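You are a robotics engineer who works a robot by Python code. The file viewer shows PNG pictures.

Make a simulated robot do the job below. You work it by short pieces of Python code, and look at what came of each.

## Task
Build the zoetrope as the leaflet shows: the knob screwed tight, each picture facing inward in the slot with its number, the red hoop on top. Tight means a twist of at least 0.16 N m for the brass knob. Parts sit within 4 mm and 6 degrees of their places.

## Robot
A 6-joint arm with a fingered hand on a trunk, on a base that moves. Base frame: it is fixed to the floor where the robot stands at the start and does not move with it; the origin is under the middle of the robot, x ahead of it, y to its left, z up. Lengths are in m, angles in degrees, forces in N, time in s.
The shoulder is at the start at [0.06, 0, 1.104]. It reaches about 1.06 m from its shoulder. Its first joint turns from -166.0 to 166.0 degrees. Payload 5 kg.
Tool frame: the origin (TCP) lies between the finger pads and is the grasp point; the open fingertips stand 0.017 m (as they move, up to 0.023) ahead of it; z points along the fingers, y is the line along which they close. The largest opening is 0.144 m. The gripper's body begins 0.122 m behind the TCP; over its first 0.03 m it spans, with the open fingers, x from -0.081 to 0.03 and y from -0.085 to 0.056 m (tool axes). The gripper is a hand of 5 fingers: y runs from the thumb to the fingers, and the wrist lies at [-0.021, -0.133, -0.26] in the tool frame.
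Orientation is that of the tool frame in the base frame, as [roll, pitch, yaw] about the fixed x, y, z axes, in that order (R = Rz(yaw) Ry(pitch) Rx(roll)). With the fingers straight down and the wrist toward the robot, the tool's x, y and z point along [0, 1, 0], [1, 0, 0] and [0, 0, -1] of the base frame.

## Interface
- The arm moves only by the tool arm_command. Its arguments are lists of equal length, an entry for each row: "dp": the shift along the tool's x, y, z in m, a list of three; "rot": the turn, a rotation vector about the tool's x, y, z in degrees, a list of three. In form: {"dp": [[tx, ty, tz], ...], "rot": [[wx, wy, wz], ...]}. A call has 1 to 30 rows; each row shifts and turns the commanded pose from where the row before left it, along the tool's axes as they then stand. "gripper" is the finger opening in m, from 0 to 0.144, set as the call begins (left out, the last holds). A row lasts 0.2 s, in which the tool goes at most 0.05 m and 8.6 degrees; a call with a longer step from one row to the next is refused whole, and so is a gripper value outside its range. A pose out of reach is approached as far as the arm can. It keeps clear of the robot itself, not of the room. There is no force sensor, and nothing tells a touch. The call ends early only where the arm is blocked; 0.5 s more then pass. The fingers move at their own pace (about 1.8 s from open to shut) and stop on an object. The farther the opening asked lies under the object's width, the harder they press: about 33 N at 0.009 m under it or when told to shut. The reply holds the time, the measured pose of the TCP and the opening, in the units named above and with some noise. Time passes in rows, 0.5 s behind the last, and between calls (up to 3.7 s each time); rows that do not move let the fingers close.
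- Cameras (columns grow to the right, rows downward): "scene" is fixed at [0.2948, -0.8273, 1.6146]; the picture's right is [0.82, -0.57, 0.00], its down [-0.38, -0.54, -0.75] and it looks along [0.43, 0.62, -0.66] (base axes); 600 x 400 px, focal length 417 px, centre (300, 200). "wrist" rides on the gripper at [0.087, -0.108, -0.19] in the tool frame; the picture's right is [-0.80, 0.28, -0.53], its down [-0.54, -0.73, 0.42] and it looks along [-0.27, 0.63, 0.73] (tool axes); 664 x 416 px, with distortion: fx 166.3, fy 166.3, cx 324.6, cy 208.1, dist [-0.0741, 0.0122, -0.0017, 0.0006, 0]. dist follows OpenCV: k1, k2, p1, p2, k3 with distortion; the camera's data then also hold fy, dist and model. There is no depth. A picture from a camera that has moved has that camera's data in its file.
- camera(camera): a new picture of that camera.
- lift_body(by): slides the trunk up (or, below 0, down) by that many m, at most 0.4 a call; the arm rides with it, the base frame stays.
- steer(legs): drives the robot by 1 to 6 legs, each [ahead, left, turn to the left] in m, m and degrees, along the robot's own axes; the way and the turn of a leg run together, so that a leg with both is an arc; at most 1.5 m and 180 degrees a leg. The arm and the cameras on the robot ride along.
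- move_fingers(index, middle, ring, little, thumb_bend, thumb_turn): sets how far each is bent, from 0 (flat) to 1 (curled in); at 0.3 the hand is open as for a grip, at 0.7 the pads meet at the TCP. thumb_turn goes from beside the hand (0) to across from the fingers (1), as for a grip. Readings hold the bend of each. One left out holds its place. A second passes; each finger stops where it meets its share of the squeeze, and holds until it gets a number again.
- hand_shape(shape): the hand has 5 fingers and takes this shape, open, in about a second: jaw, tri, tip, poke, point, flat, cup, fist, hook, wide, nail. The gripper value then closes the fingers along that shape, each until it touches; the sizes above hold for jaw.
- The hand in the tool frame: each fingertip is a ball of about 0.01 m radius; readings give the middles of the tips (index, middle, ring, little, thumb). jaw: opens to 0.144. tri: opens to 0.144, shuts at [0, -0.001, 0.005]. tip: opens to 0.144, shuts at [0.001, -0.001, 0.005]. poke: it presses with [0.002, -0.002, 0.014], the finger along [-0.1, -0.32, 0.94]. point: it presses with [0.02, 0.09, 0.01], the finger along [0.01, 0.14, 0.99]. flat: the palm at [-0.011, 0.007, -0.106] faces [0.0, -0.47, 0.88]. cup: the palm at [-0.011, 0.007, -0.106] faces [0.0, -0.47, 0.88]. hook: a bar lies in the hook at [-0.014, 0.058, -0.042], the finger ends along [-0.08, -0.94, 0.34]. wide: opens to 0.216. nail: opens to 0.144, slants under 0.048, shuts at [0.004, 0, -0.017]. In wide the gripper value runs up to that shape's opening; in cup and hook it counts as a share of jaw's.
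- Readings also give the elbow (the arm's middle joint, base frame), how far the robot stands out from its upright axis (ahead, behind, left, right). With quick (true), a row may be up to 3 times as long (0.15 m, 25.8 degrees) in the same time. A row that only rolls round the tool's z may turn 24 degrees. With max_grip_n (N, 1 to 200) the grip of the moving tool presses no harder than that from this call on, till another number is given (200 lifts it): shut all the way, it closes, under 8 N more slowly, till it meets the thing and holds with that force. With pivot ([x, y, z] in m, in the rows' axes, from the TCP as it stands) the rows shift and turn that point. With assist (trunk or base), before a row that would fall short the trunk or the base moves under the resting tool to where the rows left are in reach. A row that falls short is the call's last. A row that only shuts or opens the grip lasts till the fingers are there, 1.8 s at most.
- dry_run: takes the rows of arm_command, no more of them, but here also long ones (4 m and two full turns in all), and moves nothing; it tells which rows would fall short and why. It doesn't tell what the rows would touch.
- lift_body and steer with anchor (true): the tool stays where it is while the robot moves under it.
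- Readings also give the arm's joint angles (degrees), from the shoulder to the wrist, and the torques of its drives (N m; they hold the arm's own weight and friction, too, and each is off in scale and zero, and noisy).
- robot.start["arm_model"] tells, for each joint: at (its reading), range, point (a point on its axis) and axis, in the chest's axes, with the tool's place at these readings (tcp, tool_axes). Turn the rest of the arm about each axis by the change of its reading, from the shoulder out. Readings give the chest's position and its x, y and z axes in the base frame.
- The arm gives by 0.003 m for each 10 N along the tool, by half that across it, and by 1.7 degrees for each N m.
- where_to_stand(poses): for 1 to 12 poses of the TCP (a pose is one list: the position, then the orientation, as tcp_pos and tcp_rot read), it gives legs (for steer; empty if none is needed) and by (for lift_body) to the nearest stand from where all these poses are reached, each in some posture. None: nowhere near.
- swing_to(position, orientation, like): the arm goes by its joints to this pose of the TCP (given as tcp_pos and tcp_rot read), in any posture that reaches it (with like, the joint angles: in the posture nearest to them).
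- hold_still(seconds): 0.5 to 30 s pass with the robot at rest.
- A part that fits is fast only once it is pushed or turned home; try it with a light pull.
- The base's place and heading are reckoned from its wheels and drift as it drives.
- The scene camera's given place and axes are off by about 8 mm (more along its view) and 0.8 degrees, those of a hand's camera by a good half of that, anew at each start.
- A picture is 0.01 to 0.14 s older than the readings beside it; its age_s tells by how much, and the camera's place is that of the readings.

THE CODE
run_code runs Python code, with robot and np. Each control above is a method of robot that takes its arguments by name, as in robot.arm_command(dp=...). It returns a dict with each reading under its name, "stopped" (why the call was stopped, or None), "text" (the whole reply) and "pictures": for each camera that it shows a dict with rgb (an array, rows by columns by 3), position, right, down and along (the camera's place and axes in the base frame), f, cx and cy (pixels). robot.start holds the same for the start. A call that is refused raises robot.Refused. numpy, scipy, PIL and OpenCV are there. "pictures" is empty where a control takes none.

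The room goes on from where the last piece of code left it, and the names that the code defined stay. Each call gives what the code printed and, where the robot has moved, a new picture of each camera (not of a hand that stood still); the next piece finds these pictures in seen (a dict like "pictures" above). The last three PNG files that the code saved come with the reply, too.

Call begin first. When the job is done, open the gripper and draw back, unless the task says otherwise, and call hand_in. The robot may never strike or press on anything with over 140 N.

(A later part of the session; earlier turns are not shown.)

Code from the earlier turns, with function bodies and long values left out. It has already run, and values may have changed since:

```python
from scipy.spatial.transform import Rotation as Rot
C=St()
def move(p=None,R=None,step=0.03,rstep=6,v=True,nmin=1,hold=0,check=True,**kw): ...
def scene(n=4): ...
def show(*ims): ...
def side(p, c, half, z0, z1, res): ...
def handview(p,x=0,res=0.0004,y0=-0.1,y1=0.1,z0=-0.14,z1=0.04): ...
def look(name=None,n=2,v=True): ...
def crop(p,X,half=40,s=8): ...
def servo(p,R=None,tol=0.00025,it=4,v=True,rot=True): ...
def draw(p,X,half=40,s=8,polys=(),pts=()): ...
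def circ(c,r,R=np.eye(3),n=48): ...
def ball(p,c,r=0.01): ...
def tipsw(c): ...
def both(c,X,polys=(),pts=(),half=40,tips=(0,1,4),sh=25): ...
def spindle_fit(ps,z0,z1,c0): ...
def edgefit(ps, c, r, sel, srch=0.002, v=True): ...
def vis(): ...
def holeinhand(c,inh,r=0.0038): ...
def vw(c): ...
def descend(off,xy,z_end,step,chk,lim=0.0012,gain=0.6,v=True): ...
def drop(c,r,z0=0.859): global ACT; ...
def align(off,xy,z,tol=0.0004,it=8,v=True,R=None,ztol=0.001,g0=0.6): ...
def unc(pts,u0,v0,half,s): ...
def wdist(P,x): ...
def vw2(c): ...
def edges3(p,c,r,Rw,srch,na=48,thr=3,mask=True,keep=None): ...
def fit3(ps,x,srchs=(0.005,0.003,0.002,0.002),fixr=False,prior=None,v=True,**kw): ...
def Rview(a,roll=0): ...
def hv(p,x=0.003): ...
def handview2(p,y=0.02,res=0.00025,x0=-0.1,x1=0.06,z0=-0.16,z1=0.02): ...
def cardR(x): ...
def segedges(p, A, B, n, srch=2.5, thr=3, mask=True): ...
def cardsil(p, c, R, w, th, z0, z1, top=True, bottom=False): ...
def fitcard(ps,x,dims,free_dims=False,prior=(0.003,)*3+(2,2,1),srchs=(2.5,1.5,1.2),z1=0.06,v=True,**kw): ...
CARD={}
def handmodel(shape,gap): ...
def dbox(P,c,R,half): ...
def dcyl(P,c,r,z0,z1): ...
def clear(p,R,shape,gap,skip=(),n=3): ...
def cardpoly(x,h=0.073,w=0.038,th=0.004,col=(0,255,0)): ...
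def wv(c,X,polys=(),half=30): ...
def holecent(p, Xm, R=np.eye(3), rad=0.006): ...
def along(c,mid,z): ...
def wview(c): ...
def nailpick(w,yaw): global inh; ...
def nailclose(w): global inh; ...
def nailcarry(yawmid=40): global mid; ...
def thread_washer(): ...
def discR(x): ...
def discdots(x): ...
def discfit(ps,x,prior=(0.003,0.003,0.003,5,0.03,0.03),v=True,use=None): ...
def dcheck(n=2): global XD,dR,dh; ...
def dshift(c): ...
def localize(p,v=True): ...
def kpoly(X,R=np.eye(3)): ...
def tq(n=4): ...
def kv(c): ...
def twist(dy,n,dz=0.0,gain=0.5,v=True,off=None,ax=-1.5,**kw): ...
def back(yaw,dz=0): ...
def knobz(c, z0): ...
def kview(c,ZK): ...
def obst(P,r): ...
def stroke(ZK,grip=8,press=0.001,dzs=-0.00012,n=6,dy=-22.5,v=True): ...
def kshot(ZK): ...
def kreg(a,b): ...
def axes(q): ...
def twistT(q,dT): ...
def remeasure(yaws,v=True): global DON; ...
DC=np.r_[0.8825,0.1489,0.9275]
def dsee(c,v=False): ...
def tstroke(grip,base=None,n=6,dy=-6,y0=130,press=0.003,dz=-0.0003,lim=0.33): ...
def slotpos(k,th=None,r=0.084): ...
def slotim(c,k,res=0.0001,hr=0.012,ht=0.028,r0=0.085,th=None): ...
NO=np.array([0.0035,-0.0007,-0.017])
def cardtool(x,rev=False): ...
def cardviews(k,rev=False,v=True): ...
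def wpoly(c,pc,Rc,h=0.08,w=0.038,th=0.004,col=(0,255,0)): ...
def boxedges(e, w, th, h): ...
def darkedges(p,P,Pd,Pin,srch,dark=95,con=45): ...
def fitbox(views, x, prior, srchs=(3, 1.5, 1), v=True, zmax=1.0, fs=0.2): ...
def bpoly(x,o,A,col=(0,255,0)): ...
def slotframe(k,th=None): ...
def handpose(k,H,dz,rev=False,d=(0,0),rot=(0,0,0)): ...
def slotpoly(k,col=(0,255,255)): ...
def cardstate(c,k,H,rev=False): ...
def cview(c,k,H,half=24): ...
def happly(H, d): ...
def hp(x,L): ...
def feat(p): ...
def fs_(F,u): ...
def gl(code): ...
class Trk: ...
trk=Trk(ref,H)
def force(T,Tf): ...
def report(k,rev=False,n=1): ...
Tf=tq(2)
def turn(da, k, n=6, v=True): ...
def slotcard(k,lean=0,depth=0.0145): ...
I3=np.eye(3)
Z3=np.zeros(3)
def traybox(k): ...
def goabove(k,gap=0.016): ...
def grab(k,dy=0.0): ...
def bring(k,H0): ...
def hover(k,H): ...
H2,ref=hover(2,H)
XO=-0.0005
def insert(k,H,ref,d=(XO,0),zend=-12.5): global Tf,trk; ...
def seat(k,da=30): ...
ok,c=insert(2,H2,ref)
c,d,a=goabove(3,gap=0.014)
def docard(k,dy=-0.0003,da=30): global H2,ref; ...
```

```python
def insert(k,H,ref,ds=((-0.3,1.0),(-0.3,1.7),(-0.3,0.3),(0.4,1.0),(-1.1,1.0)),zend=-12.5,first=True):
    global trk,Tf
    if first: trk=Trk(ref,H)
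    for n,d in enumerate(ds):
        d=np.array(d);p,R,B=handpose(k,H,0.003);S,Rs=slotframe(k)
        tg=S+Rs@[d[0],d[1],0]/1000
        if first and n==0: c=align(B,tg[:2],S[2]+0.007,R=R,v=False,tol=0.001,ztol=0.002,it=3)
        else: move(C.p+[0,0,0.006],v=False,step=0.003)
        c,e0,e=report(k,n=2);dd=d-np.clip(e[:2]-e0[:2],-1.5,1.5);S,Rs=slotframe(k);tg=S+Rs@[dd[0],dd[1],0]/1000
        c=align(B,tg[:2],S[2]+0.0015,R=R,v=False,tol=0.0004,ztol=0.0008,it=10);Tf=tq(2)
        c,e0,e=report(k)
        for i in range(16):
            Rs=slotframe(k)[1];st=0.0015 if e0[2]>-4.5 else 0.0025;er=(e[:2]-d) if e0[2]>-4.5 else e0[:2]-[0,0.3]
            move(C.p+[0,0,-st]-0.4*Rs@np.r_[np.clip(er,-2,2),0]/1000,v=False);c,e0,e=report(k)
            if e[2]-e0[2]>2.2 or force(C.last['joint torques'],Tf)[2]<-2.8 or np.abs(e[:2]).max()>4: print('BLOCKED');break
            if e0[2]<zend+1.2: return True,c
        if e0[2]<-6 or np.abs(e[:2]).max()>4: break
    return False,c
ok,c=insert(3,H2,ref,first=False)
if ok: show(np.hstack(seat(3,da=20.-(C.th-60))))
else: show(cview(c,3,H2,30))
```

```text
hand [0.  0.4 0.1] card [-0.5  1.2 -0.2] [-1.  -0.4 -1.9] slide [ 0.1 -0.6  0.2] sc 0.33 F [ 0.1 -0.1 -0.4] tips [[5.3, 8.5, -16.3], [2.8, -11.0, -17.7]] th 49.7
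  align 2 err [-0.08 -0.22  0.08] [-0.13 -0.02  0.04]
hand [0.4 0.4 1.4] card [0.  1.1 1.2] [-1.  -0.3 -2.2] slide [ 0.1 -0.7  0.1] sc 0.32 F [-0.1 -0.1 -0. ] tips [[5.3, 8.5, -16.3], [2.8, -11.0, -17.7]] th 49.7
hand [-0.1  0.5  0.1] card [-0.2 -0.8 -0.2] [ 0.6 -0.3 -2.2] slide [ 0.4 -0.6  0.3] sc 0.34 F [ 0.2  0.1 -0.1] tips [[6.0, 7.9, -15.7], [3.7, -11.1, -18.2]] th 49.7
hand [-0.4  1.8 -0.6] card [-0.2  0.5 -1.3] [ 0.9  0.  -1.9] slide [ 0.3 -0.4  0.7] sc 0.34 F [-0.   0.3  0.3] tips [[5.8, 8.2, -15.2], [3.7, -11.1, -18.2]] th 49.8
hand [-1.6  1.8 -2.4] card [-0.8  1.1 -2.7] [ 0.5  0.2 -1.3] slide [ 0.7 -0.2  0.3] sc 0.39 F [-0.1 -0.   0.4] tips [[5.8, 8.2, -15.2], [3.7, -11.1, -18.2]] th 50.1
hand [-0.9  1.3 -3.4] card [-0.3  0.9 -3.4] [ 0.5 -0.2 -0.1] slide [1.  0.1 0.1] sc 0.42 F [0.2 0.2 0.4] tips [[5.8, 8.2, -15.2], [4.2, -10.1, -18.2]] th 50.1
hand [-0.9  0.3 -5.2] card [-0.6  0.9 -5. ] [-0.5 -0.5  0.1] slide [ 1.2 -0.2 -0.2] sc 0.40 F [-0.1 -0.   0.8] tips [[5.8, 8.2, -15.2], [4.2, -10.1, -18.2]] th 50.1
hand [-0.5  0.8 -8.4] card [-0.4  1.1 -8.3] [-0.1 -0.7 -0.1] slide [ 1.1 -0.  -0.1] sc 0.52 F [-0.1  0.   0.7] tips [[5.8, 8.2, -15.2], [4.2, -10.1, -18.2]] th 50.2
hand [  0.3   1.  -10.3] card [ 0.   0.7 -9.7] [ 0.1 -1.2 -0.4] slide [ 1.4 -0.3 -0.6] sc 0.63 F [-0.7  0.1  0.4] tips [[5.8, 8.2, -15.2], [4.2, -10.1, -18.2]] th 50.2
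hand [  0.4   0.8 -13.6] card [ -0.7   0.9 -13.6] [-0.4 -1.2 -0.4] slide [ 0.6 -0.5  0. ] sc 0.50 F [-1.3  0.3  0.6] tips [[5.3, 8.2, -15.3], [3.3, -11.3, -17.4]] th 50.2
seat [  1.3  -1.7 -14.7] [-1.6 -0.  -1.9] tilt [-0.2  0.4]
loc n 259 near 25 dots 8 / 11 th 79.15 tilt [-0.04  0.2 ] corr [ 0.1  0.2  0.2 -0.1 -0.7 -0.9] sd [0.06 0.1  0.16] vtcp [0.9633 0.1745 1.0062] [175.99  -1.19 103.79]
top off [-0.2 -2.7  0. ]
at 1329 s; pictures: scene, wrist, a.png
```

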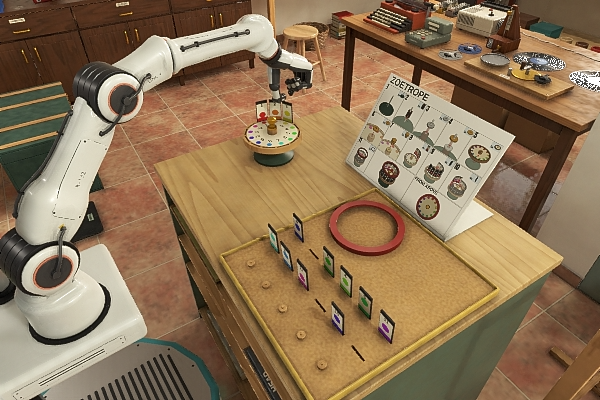

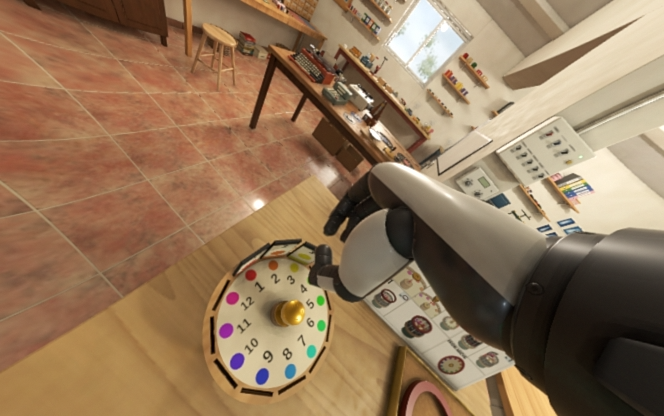

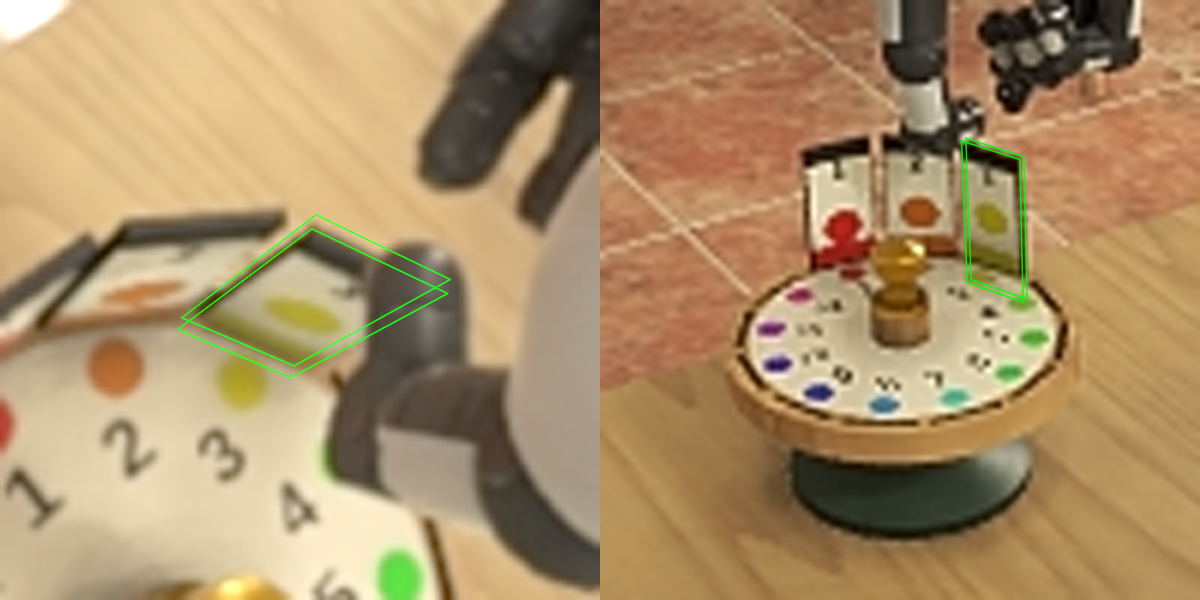

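```python
def docard(k,dy=-0.0003,da=30,gap=0.016):
    global H2,ref,c
    c,d,a0=goabove(k,gap)
    if np.abs(d[:2]-[0,-0.0009]).max()>0.0013 or (abs(C.fe)<0.3).sum()<20: print('CHECK TRAY');show(a0);return False
    return docard2(k,dy,da,a0)
def docard2(k,dy,da,a0):
    global H2,ref,c
    H0,a=grab(k,dy=dy)
    H,b=bring(k,H0)
    H2,ref=hover(k,H);top3=np.hstack([a0,b,cview(ref,k,H2,30)])
    dH=H2-H
    if np.degrees(np.abs(dH[3:5])).max()>1.2 or abs(np.degrees(dH[5]))>3 or ref['nd']<4 or (abs(C.fe)<0.3).sum()<35:
        print('CHECK');show(top3);return False
    ok,c=insert(k,H2,ref)
    if ok: show(top3,np.hstack(seat(k,da=(da and 20.-(C.th-30*(k-1))))))
    else: show(top3,cview(c,k,H2,30))
    return ok
docard(4)
```

```text
align 3 err [0.71 0.51 0.39] [0.19 0.16 0.03]
top off [-0.4 -1.2 -0.1] n 35 32
  align 4 err [-0.64 -0.37  0.73] [0.18 0.14 0.01]
  align 4 err [0.21 0.9  0.76] [0.18 0.19 0.03]
gap 0.0001 [0.0044, 0.0089, -0.0153] [0.0028, -0.0113, -0.0181] [  3.8  -0.8 -25.8]
box p [  3.75  -0.39 -26.72] rot [ 3.82  0.21 -5.2 ] dims [85.3 38.   3.8] bias 0.06 n 48 43 med 0.10 sd [0.23 0.28 0.28] [0.19 0.25 0.46] [0.01 0.01 0.01]
  align 1 err [-1.09  0.43 -0.65] [ 0.07  0.15 -0.16]
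box p [  3.77  -0.38 -26.67] rot [ 3.7   0.01 -5.58] dims [85.3 38.   3.8] bias 0.06 n 54 50 med 0.11 sd [0.22 0.25 0.28] [0.16 0.24 0.4 ] [0.01 0.01 0.01]
(array([-1.4671,  0.8519, 20.7317]), array([-0.2595, -0.2682, -0.6197])) 9 79.15095766582219
  align 1 err [ 0.98  0.19 -1.51] [ 0.34  0.19 -0.11]
hand [-0.6  0.1  8.6] card [-0.5 -0.1  9.1] [-0.3 -0.3 -0.1] slide [ 0.1 -0.3 -0.6] sc 0.31 F [-0.6 -0.2  0.4] tips [[5.7, 8.6, -16.1], [3.7, -11.6, -17.8]] th 79.1
  align 10 err [-0.18  0.4  -0.49] [ 0.36  0.19 -0.1 ]
hand [-0.1  1.8  2.1] card [0.1 1.5 2.9] [-0.3 -0.3 -0.2] slide [ 0.1 -0.4 -0.8] sc 0.41 F [ 0.3  0.1 -0.3] tips [[5.7, 8.6, -16.1], [3.7, -11.6, -17.8]] th 79.1
hand [-0.5  0.7  0.5] card [-0.2  0.4  1.3] [-0.3 -0.3 -0.3] slide [ 0.2 -0.4 -0.9] sc 0.41 F [0.8 0.  0.1] tips [[5.7, 8.6, -16.1], [3.7, -11.6, -17.8]] th 79.1
hand [ 0.   1.3 -0.4] card [-0.   1.2  0.1] [-0.3 -0.3 -0.2] slide [-0.  -0.2 -0.5] sc 0.44 F [ 0.8  0.  -0.3] tips [[5.7, 8.6, -16.1], [3.7, -11.6, -17.8]] th 79.1
hand [-0.6  0.9 -2.6] card [-0.5  1.  -1.9] [-0.6 -0.3 -0.5] slide [ 0.1 -0.3 -0.7] sc 0.47 F [ 0.7  0.4 -0.9] tips [[5.7, 8.6, -16.1], [3.7, -11.6, -17.8]] th 78.9
hand [-0.2  1.3 -4.3] card [-0.3  1.2 -3.8] [-0.3 -0.4 -0.7] slide [-0.  -0.2 -0.5] sc 0.51 F [ 0.  -0.2  0.2] tips [[5.7, 8.6, -16.1], [3.7, -11.6, -17.8]] th 78.9
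hand [-0.9  1.5 -5.6] card [-0.7  1.  -4.7] [-0.2 -0.3 -0.8] slide [ 0.2 -0.4 -0.9] sc 0.53 F [ 0.7  0.2 -0.3] tips [[5.7, 8.6, -16.1], [3.7, -11.6, -17.8]] th 78.9
hand [-0.7  1.1 -8.2] card [-0.4  1.  -7.3] [-0.5 -0.3 -0.8] slide [ 0.2 -0.5 -1. ] sc 0.57 F [-0.3  0.  -0.2] tips [[5.7, 8.6, -16.1], [3.7, -11.6, -17.8]] th 78.8
hand [  0.5  -0.4 -10.7] card [ 0.1  0.8 -9.4] [-1.6 -0.9 -1.3] slide [ 0.3 -0.5 -1.3] sc 0.74 F [-0.5 -0.1 -0.2] tips [[5.7, 8.6, -16.1], [3.7, -11.6, -17.8]] th 78.8
hand [ -0.1  -0.3 -14.1] card [ -0.3   1.3 -13.2] [-1.8 -0.8 -1. ] slide [ 0.3 -0.4 -1. ] sc 0.80 F [ 0.2  0.2 -0.3] tips [[5.7, 8.6, -16.1], [3.7, -11.6, -17.8]] th 78.7
seat [  0.5  -0.8 -15.7] [ 0.4  0.3 -0.8] tilt [-0.19  0.3 ]
loc n 252 near 32 dots 7 / 10 th 110.12 tilt [-0.15  0.14] corr [ 0.3  0.2 -0.1 -0.4 -0.6  0.8] sd [0.08 0.12 0.15] vtcp [0.9626 0.1744 1.0041] [176.31  -0.04 104.51]
top off [-0.5  0.1 -0. ]
at 1379 s; pictures: scene, wrist, a.png, b.png
```

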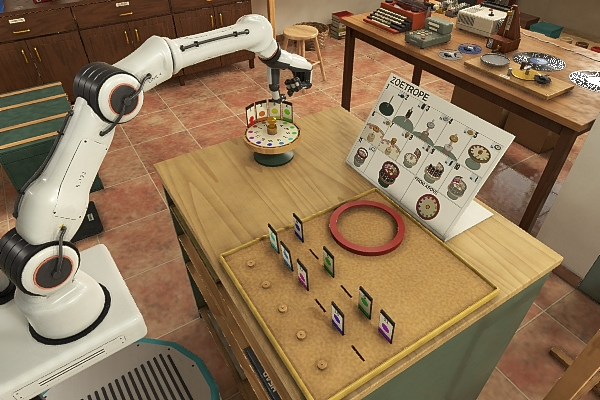

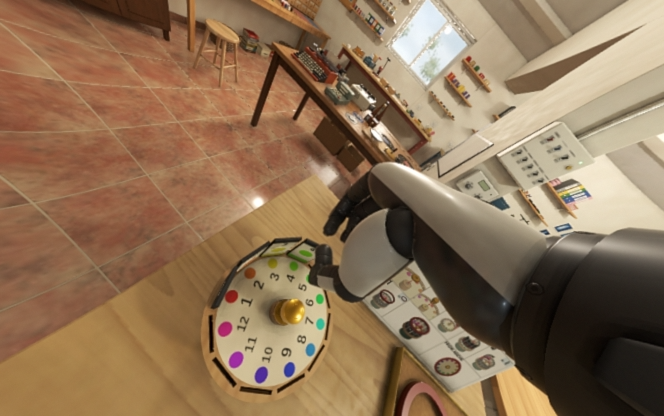

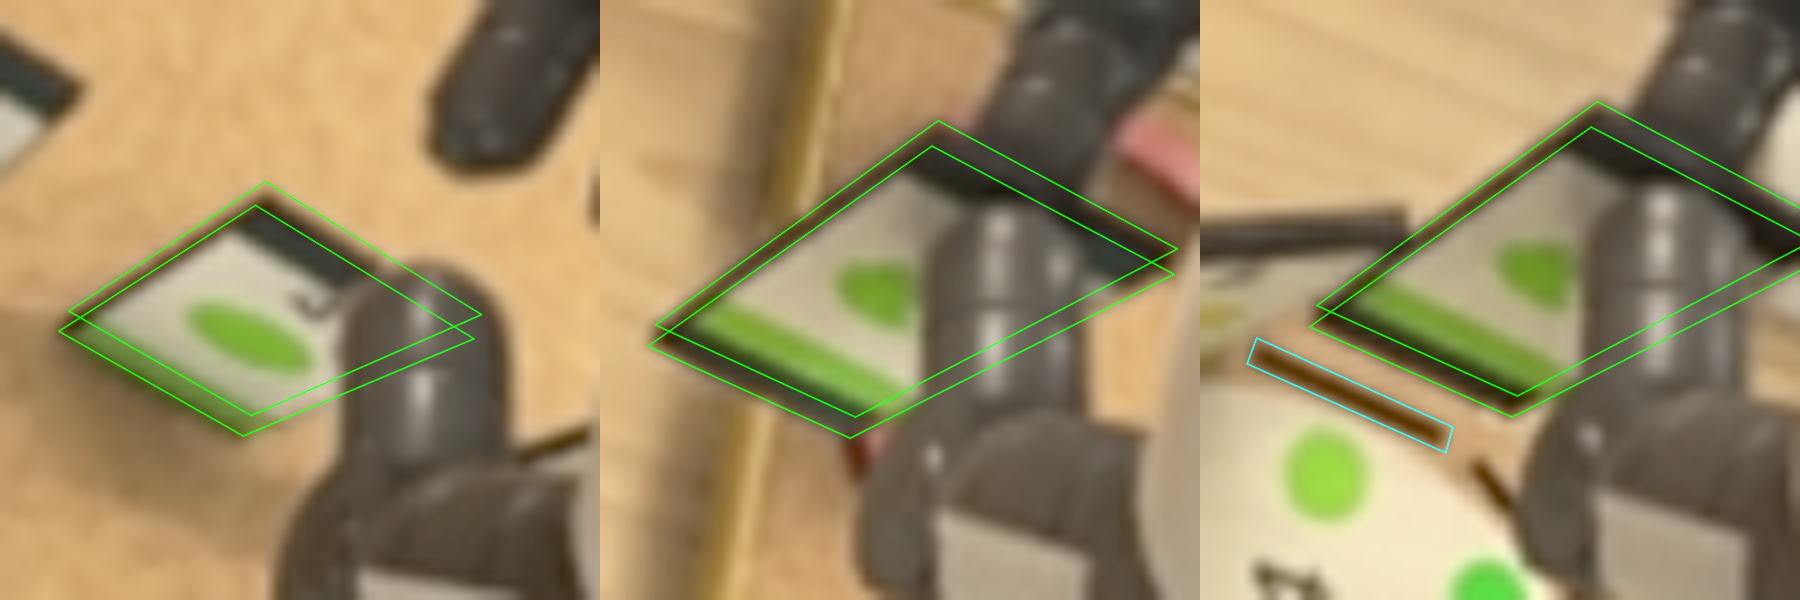

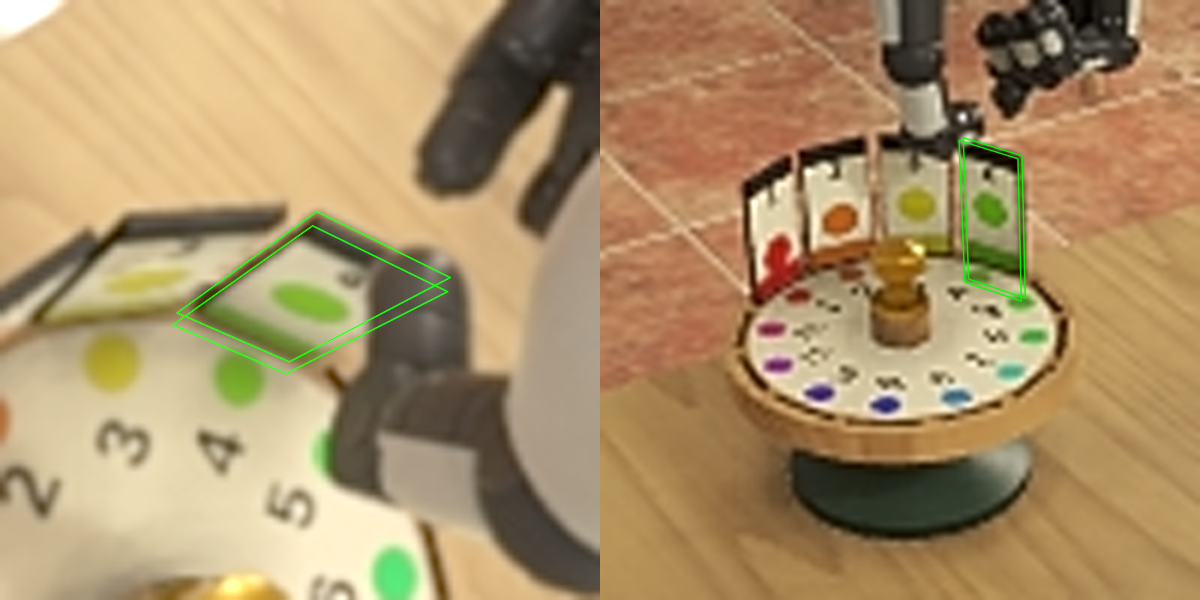

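```python
docard(5,dy=0.0004,gap=0.012)
```

```text
align 2 err [ 0.26 -0.92  0.34] [ 0.3  -0.   -0.18]
top off [-0.5 -1.1 -0.1] n 34 32
  align 3 err [-0.41 -0.05 -0.65] [ 0.29 -0.   -0.17]
  align 1 err [-0.32  0.01 -0.9 ] [ 0.28  0.03 -0.17]
gap 0.0005 [0.0052, 0.0094, -0.0162] [0.0028, -0.0107, -0.0182] [  3.5  -1.6 -24.1]
box p [  3.2    0.41 -25.15] rot [ 3.24  0.2  -3.79] dims [85.3 38.   3.8] bias 0.06 n 48 42 med 0.12 sd [0.24 0.26 0.28] [0.17 0.24 0.42] [0.01 0.01 0.01]
  align 1 err [-0.17 -1.34  0.4 ] [-0.4   0.08  0.06]
box p [  3.2    0.61 -25.1 ] rot [ 2.98  0.21 -2.8 ] dims [85.3 38.   3.8] bias 0.06 n 58 55 med 0.09 sd [0.22 0.25 0.28] [0.16 0.21 0.4 ] [0.01 0.01 0.01]
(array([-1.5134, -0.3373, 25.3069]), array([-0.5046,  0.0439,  1.088 ])) 9 110.18086221792687
  align 3 err [-0.57  0.37 -0.72] [ 0.08 -0.15 -0.02]
hand [-0.5  1.6  7.7] card [-0.3  1.5  8.1] [ 0.1 -0.  -0.2] slide [ 0.  -0.1 -0.3] sc 0.23 F [ 0.4  0.4 -0.4] tips [[5.2, 9.4, -16.2], [4.2, -11.4, -18.4]] th 110.1
  align 5 err [-0.33  0.07  0.09] [ 0.03 -0.12  0.03]
hand [-0.4  1.4  1.3] card [-1.3 -0.2  1.6] [ 1.2 -0.5 -2.1] slide [-0.3 -0.2 -0.4] sc 0.28 F [-0.1 -0.2  0.1] tips [[5.2, 9.4, -16.2], [3.2, -11.1, -18.1]] th 110.1
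hand [ 0.3  2.3 -0. ] card [-0.7  0.7  0.3] [ 1.2 -0.5 -2. ] slide [-0.4 -0.2 -0.3] sc 0.35 F [-0.9  0.1  0.8] tips [[5.2, 9.4, -16.2], [3.2, -11.1, -18.1]] th 110.1
hand [ 0.3  2.7 -2. ] card [-0.   1.1 -1.8] [ 1.3 -0.1 -1.7] slide [-0.4 -0.1 -0.2] sc 0.32 F [0.  0.1 0.1] tips [[5.2, 9.4, -16.2], [3.2, -11.1, -18.1]] th 110.6
hand [ 0.1  2.2 -3.2] card [-0.4  1.1 -2.9] [ 0.9 -0.2 -1. ] slide [-0.3 -0.2 -0.3] sc 0.33 F [ 0.6  0.3 -0.2] tips [[5.2, 9.4, -16.2], [3.2, -11.1, -18.1]] th 111.1
hand [-0.5  2.2 -4.6] card [-1.   1.1 -4.4] [ 0.9 -0.2 -0.9] slide [-0.4 -0.1 -0.2] sc 0.35 F [ 0.3  0.6 -0.1] tips [[5.2, 9.4, -16.2], [3.2, -11.1, -18.1]] th 111.2
hand [-0.7  1.3 -6.9] card [-1.   1.1 -6.7] [ 0.2 -0.1 -0.4] slide [-0.3 -0.1 -0.2] sc 0.36 F [ 0.  -0.   0.3] tips [[5.2, 9.4, -16.2], [3.2, -11.1, -18.1]] th 111.2
hand [ -0.2   0.4 -10.1] card [-1.   1.  -9.9] [-0.5 -0.5 -0.5] slide [-0.2 -0.1 -0.2] sc 0.38 F [0.1 0.2 0. ] tips [[5.2, 9.4, -16.2], [3.2, -11.1, -18.1]] th 111.2
hand [ -0.6   0.6 -11.2] card [ -1.4   1.1 -11.1] [-0.3 -0.5 -0.3] slide [-0.3 -0.1 -0. ] sc 0.35 F [-0.2  0.3 -0.2] tips [[5.2, 9.4, -16.2], [3.2, -11.1, -18.1]] th 111.1
hand [ -0.2  -0.1 -14.5] card [ -1.2   1.2 -14.5] [-1.  -0.7 -0.4] slide [-0.3 -0.1 -0. ] sc 0.39 F [-0.7  0.1 -0.1] tips [[5.2, 9.4, -16.2], [3.2, -11.1, -18.1]] th 111.1
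seat [  0.6   0.6 -15.2] [-0.7 -0.5  0.7] tilt [-0.15  0.11]
loc n 256 near 41 dots 6 / 10 th 138.57 tilt [-0.04 -0.06] corr [-0.6  0.2 -0.5 -0.7 -1.2 -0.2] sd [0.09 0.12 0.14] vtcp [0.9642 0.1728 1.0074] [177.03   0.36 106.5 ]
top off [-0.6  2.6 -0. ]
at 1425 s; pictures: scene, wrist, a.png, b.png
```

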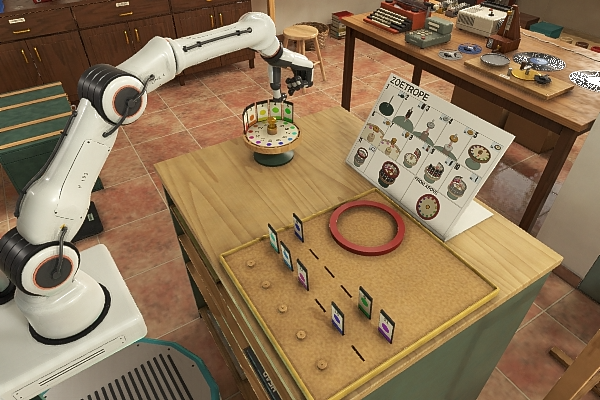

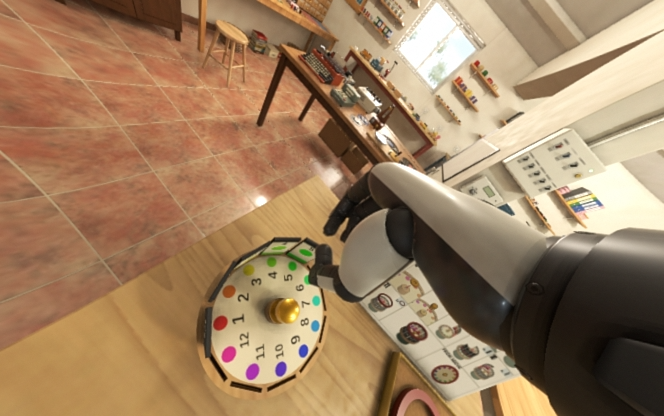

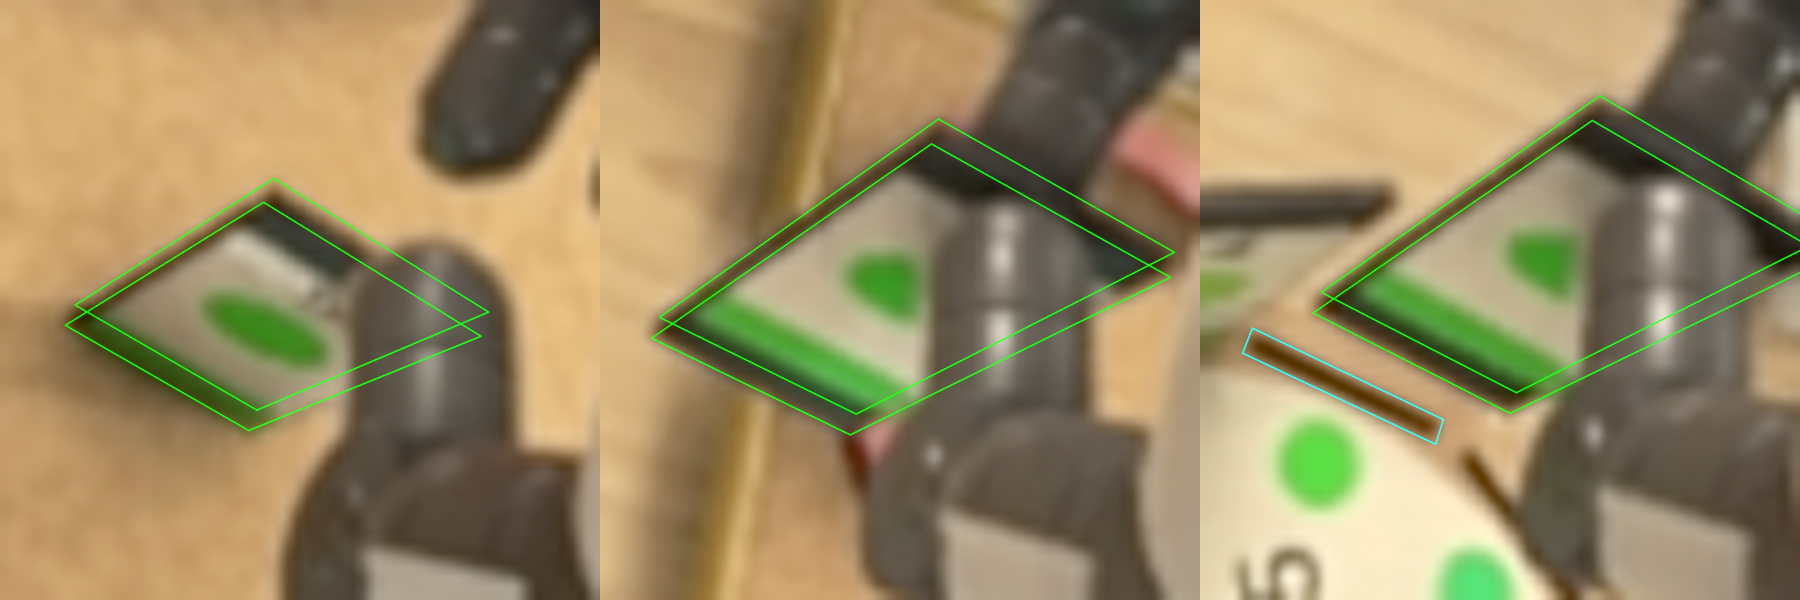

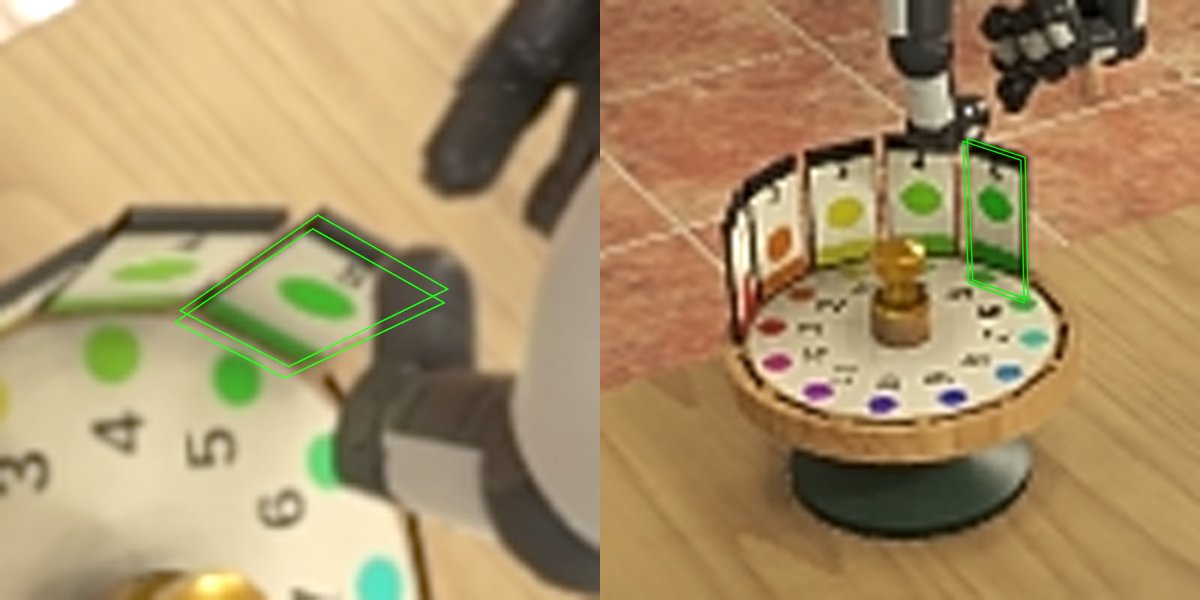

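```python
docard(6,dy=0.0004,gap=0.012)
```

```text
align 2 err [ 0.59  0.62 -0.31] [ 0.12  0.09 -0.13]
top off [-0.4 -1.3 -0.1] n 35 35
  align 4 err [-0.74  0.34  0.41] [ 0.09  0.07 -0.14]
  align 2 err [-0.1  -0.24  0.19] [ 0.11  0.09 -0.13]
gap 0.001 [0.0063, 0.009, -0.0159] [0.0022, -0.0113, -0.0189] [  3.3  -1.3 -25.3]
box p [  4.03  -0.16 -26.27] rot [ 2.66 -0.81 -2.75] dims [85.3 38.   3.8] bias 0.06 n 42 33 med 0.09 sd [0.26 0.26 0.28] [0.16 0.26 0.48] [0.01 0.01 0.01]
  align 1 err [ 0.33  0.4  -0.85] [-0.08  0.16 -0.18]
box p [  3.66   0.04 -26.25] rot [ 3.33 -1.09 -5.06] dims [85.3 38.   3.8] bias 0.06 n 57 51 med 0.09 sd [0.24 0.28 0.28] [0.17 0.23 0.46] [0.01 0.01 0.01]
(array([-0.0786, -0.2495, 22.7901]), array([ 0.5113, -0.2017, -2.5532])) 8 138.39483332936285
  align 3 err [-0.27 -0.24  0.94] [ 0.13 -0.29  0.27]
hand [-0.1  1.2  6.1] card [-0.3  1.   6.7] [ 0.2 -0.4  0.6] slide [ 0.2 -0.3 -0.5] sc 0.18 F [ 0.1 -0.2  0.3] tips [[4.8, 10.1, -15.5], [3.5, -10.9, -19.2]] th 138.5
  align 4 err [ 0.29 -0.1   0.39] [ 0.14 -0.26  0.28]
hand [-0.2  1.   1.1] card [-0.5  0.9  1.3] [ 0.2 -0.4  0.4] slide [ 0.  -0.1 -0.2] sc 0.21 F [ 0.3  0.  -0.3] tips [[4.8, 10.1, -15.5], [3.5, -10.9, -19.2]] th 138.5
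hand [ 0.1  0.4 -0.6] card [-0.1  0.3 -0.1] [ 0.2 -0.4  0.5] slide [ 0.1 -0.2 -0.4] sc 0.20 F [0.  0.4 0.1] tips [[4.8, 10.1, -15.5], [3.5, -10.9, -19.2]] th 138.5
hand [-0.1  1.  -2.2] card [-0.5  1.  -1.7] [ 0.1 -0.6  0.5] slide [ 0.1 -0.2 -0.5] sc 0.26 F [-0.   0.2 -0.3] tips [[4.8, 10.1, -15.5], [3.5, -10.9, -19.2]] th 138.6
hand [-1.   0.9 -4.1] card [-1.   1.  -3.9] [ 0.1 -0.2  0.5] slide [-0.  -0.1 -0.3] sc 0.26 F [-0.4  0.1  0.3] tips [[4.8, 10.1, -15.5], [3.5, -10.9, -19.2]] th 138.4
hand [-0.7  1.4 -5.3] card [-1.3  1.1 -5.2] [ 0.4 -0.6  0.4] slide [-0.  -0.  -0.1] sc 0.29 F [ 0.4  0.1 -0.6] tips [[4.8, 10.1, -15.5], [3.5, -10.9, -19.2]] th 138.4
hand [ 0.3  0.9 -7.1] card [-0.6  1.2 -6.9] [-0.  -0.9  0.2] slide [-0.  -0.  -0.1] sc 0.31 F [-0.2  0.1  0. ] tips [[4.8, 10.1, -15.5], [3.5, -10.9, -19.2]] th 138.5
hand [ 0.   0.3 -9.1] card [-1.1  1.2 -9. ] [-0.6 -1.1  0.3] slide [ 0.  -0.  -0.2] sc 0.33 F [-0.9  0.2  0.2] tips [[4.8, 10.1, -15.5], [3.5, -10.9, -19.2]] th 138.5
hand [ -0.    0.7 -12.2] card [ -1.3   1.1 -11.9] [-0.1 -1.2  0.3] slide [ 0.  -0.  -0.3] sc 0.36 F [-0.7  0.6  0.5] tips [[4.8, 10.1, -15.5], [3.5, -10.9, -19.2]] th 138.5
seat [ -0.1  -0.8 -15.5] [ 0.1  0.5 -1.1] tilt [-0.18  0.05]
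loc n 252 near 25 dots 6 / 9 th 170.54 tilt [-0.2  -0.12] corr [-0.5  0.6 -0.1 -0.3  0.   0.1] sd [0.08 0.13 0.16] vtcp [0.9631 0.1755 1.0061] [176.5   -1.21 104.69]
top off [-0.5  0.3 -0. ]
at 1472 s; pictures: scene, wrist, a.png, b.png
```

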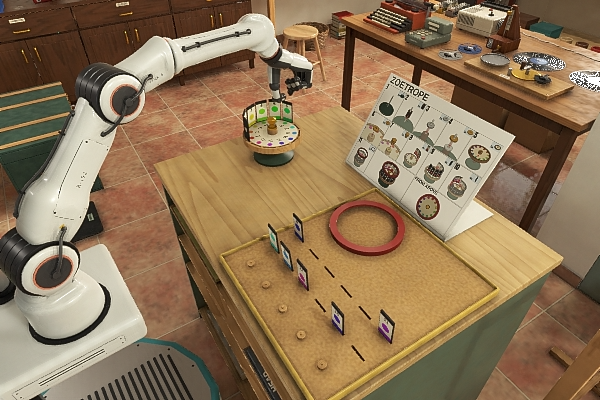

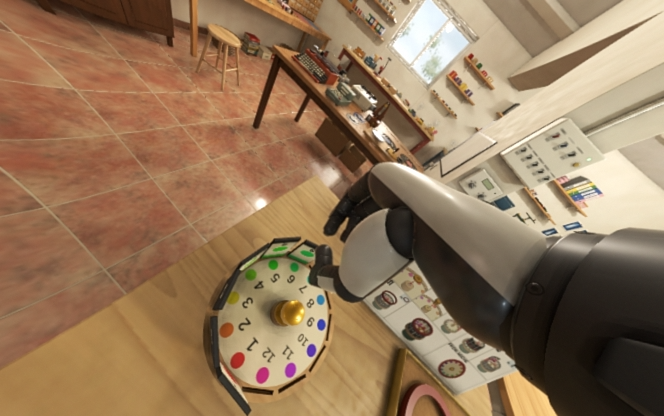

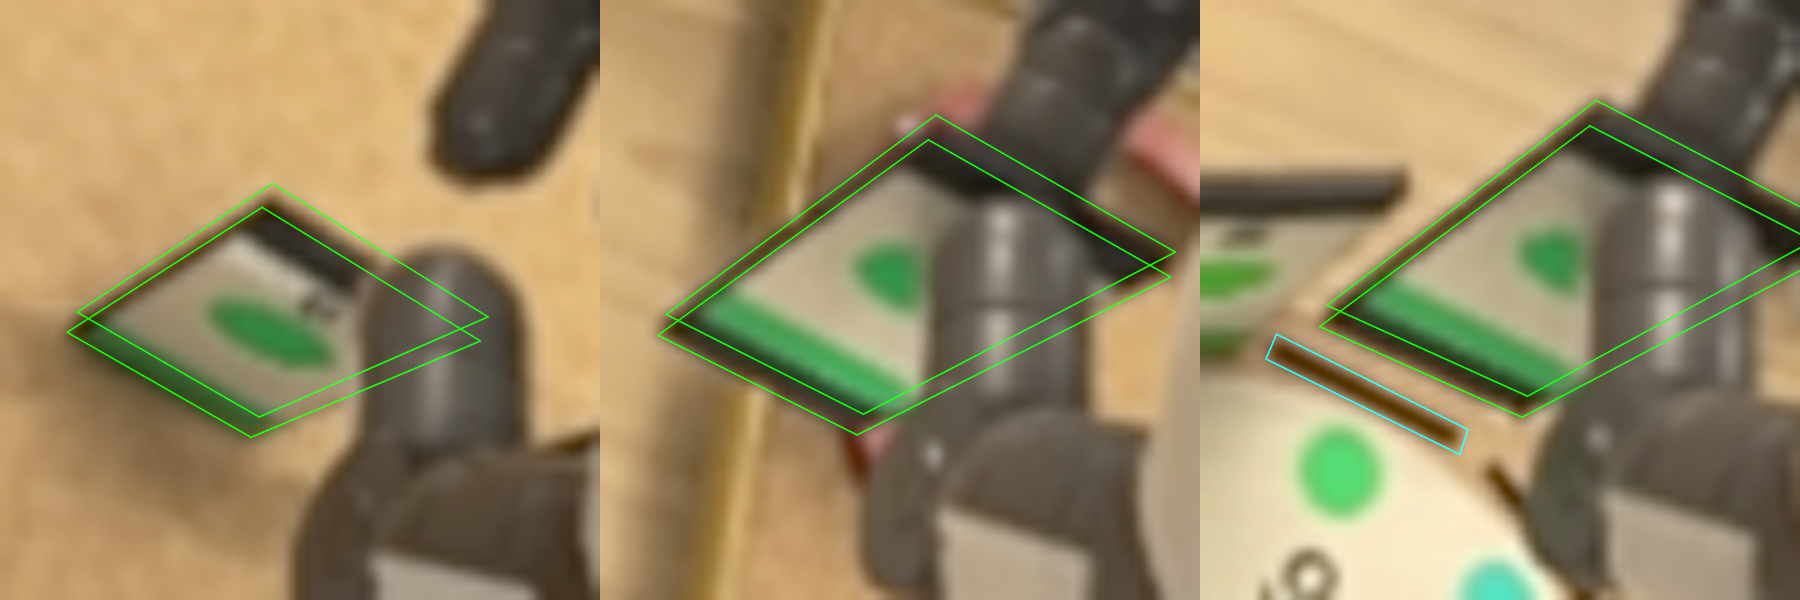

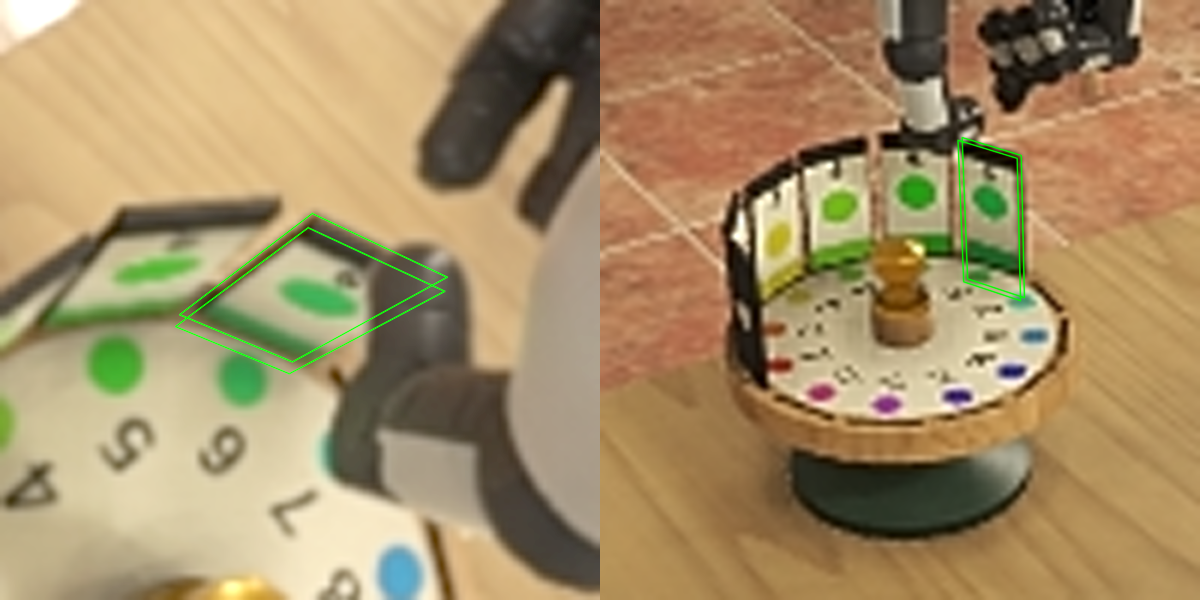

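```python
docard(7)
```

```text
align 1 err [-0.59  0.57  0.84] [ 0.08  0.2  -0.26]
top off [-0.5 -1.4 -0.1] n 33 31
  align 2 err [-0.29  0.01 -0.78] [ 0.09  0.22 -0.23]
  align 1 err [-0.19 -0.5  -0.11] [ 0.08  0.19 -0.26]
gap 0.0001 [0.0064, 0.0092, -0.0166] [0.003, -0.0109, -0.0182] [  3.2  -0.9 -24.9]
box p [  3.25  -0.34 -25.91] rot [ 3.3   0.01 -4.99] dims [85.3 38.   3.8] bias 0.06 n 51 48 med 0.10 sd [0.22 0.25 0.28] [0.16 0.22 0.4 ] [0.01 0.01 0.01]
  align 2 err [-0.49  1.19  0.28] [0.09 0.02 0.09]
box p [  3.22  -0.19 -25.87] rot [ 4.23 -0.83 -5.67] dims [85.3 38.   3.8] bias 0.06 n 57 52 med 0.09 sd [0.22 0.26 0.28] [0.17 0.22 0.45] [0.01 0.01 0.01]
(array([-1.3973,  0.3441, 23.6184]), array([ 0.8913, -0.8831, -0.6055])) 6 170.43607778339586
  align 1 err [-0.25 -0.63  0.65] [ 0.11 -0.05 -0.18]
hand [0.2 1.2 6.2] card [0.4 1.  6.7] [-0.  -0.1 -0.3] slide [ 0.2 -0.2 -0.5] sc 0.27 F [0.4 0.5 0.3] tips [[4.2, 9.2, -16.0], [3.0, -11.5, -19.5]] th 170.4
  align 1 err [-0.14 -0.22 -0.68] [ 0.08 -0.05 -0.16]
hand [-0.3  1.2  2.1] card [-0.3  1.   2.7] [-0.  -0.3 -0.1] slide [ 0.2 -0.3 -0.6] sc 0.26 F [-0.  0. -0.] tips [[4.2, 9.2, -16.0], [3.0, -11.5, -19.5]] th 170.5
hand [0.  1.6 0.7] card [0.2 1.3 1.5] [-0.1 -0.2 -0.3] slide [ 0.3 -0.4 -0.9] sc 0.30 F [-0.3 -0.1  0.2] tips [[4.2, 9.2, -16.0], [3.0, -11.5, -19.5]] th 170.4
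hand [-0.   0.8 -0.1] card [-0.2  0.5  0.5] [-0.1 -0.4 -0.1] slide [ 0.2 -0.3 -0.6] sc 0.27 F [-0.2 -0.   0.1] tips [[4.2, 9.2, -16.0], [3.0, -11.5, -19.5]] th 170.4
hand [-1.   1.1 -1.8] card [-1.5  0.9 -1.5] [ 0.  -0.5  0.2] slide [ 0.1 -0.1 -0.3] sc 0.25 F [-1.3 -0.3  1. ] tips [[4.2, 9.2, -16.0], [3.0, -11.5, -19.5]] th 170.6
hand [ 0.5  1.1 -4.1] card [-1.3  1.5 -3.9] [-0.3 -1.4  0. ] slide [-0.1 -0.  -0.2] sc 0.40 F [-0.4 -0.1 -0.1] tips [[4.2, 9.2, -16.0], [3.0, -11.5, -19.5]] th 170.7
hand [ 0.1  1.  -5.3] card [-1.5  1.7 -5.4] [-0.4 -1.2  0.1] slide [-0.2  0.1  0.1] sc 0.36 F [ 0.1 -0.  -0.1] tips [[4.2, 9.2, -16.0], [3.0, -11.5, -19.5]] th 170.6
hand [ 0.1  0.6 -7.8] card [-1.6  1.7 -7.7] [-0.8 -1.3  0.4] slide [-0.1  0.  -0.1] sc 0.37 F [-1.2 -0.2  0.6] tips [[4.2, 9.2, -16.0], [3.0, -11.5, -19.5]] th 170.6
hand [ -0.7   0.7 -10.1] card [ -2.6   1.8 -10.3] [-0.7 -1.3  0.3] slide [-0.2  0.3  0.3] sc 0.41 F [-0.1 -0.1 -0. ] tips [[4.2, 9.2, -16.0], [3.0, -11.5, -19.5]] th 170.5
hand [ -0.3   0.6 -13.4] card [ -2.2   2.  -13.5] [-0.9 -1.4  0.1] slide [-0.2  0.2  0.2] sc 0.41 F [-0.9 -0.2  0.5] tips [[4.2, 9.2, -16.0], [3.0, -11.5, -19.5]] th 170.6
seat [  0.6  -0.4 -15. ] [ 0.2  0.4 -1.1] tilt [-0.05 -0.05]
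loc n 247 near 38 dots 4 / 9 th 200.65 tilt [-0.2  -0.16] corr [-0.2 -0.2 -0.6  0.6  0.7  0.8] sd [0.11 0.16 0.15] vtcp [0.9642 0.1763 1.0081] [175.91  -0.91 104.56]
top off [-1.1  0.2 -0. ]
at 1513 s; pictures: scene, wrist, a.png, b.png
```

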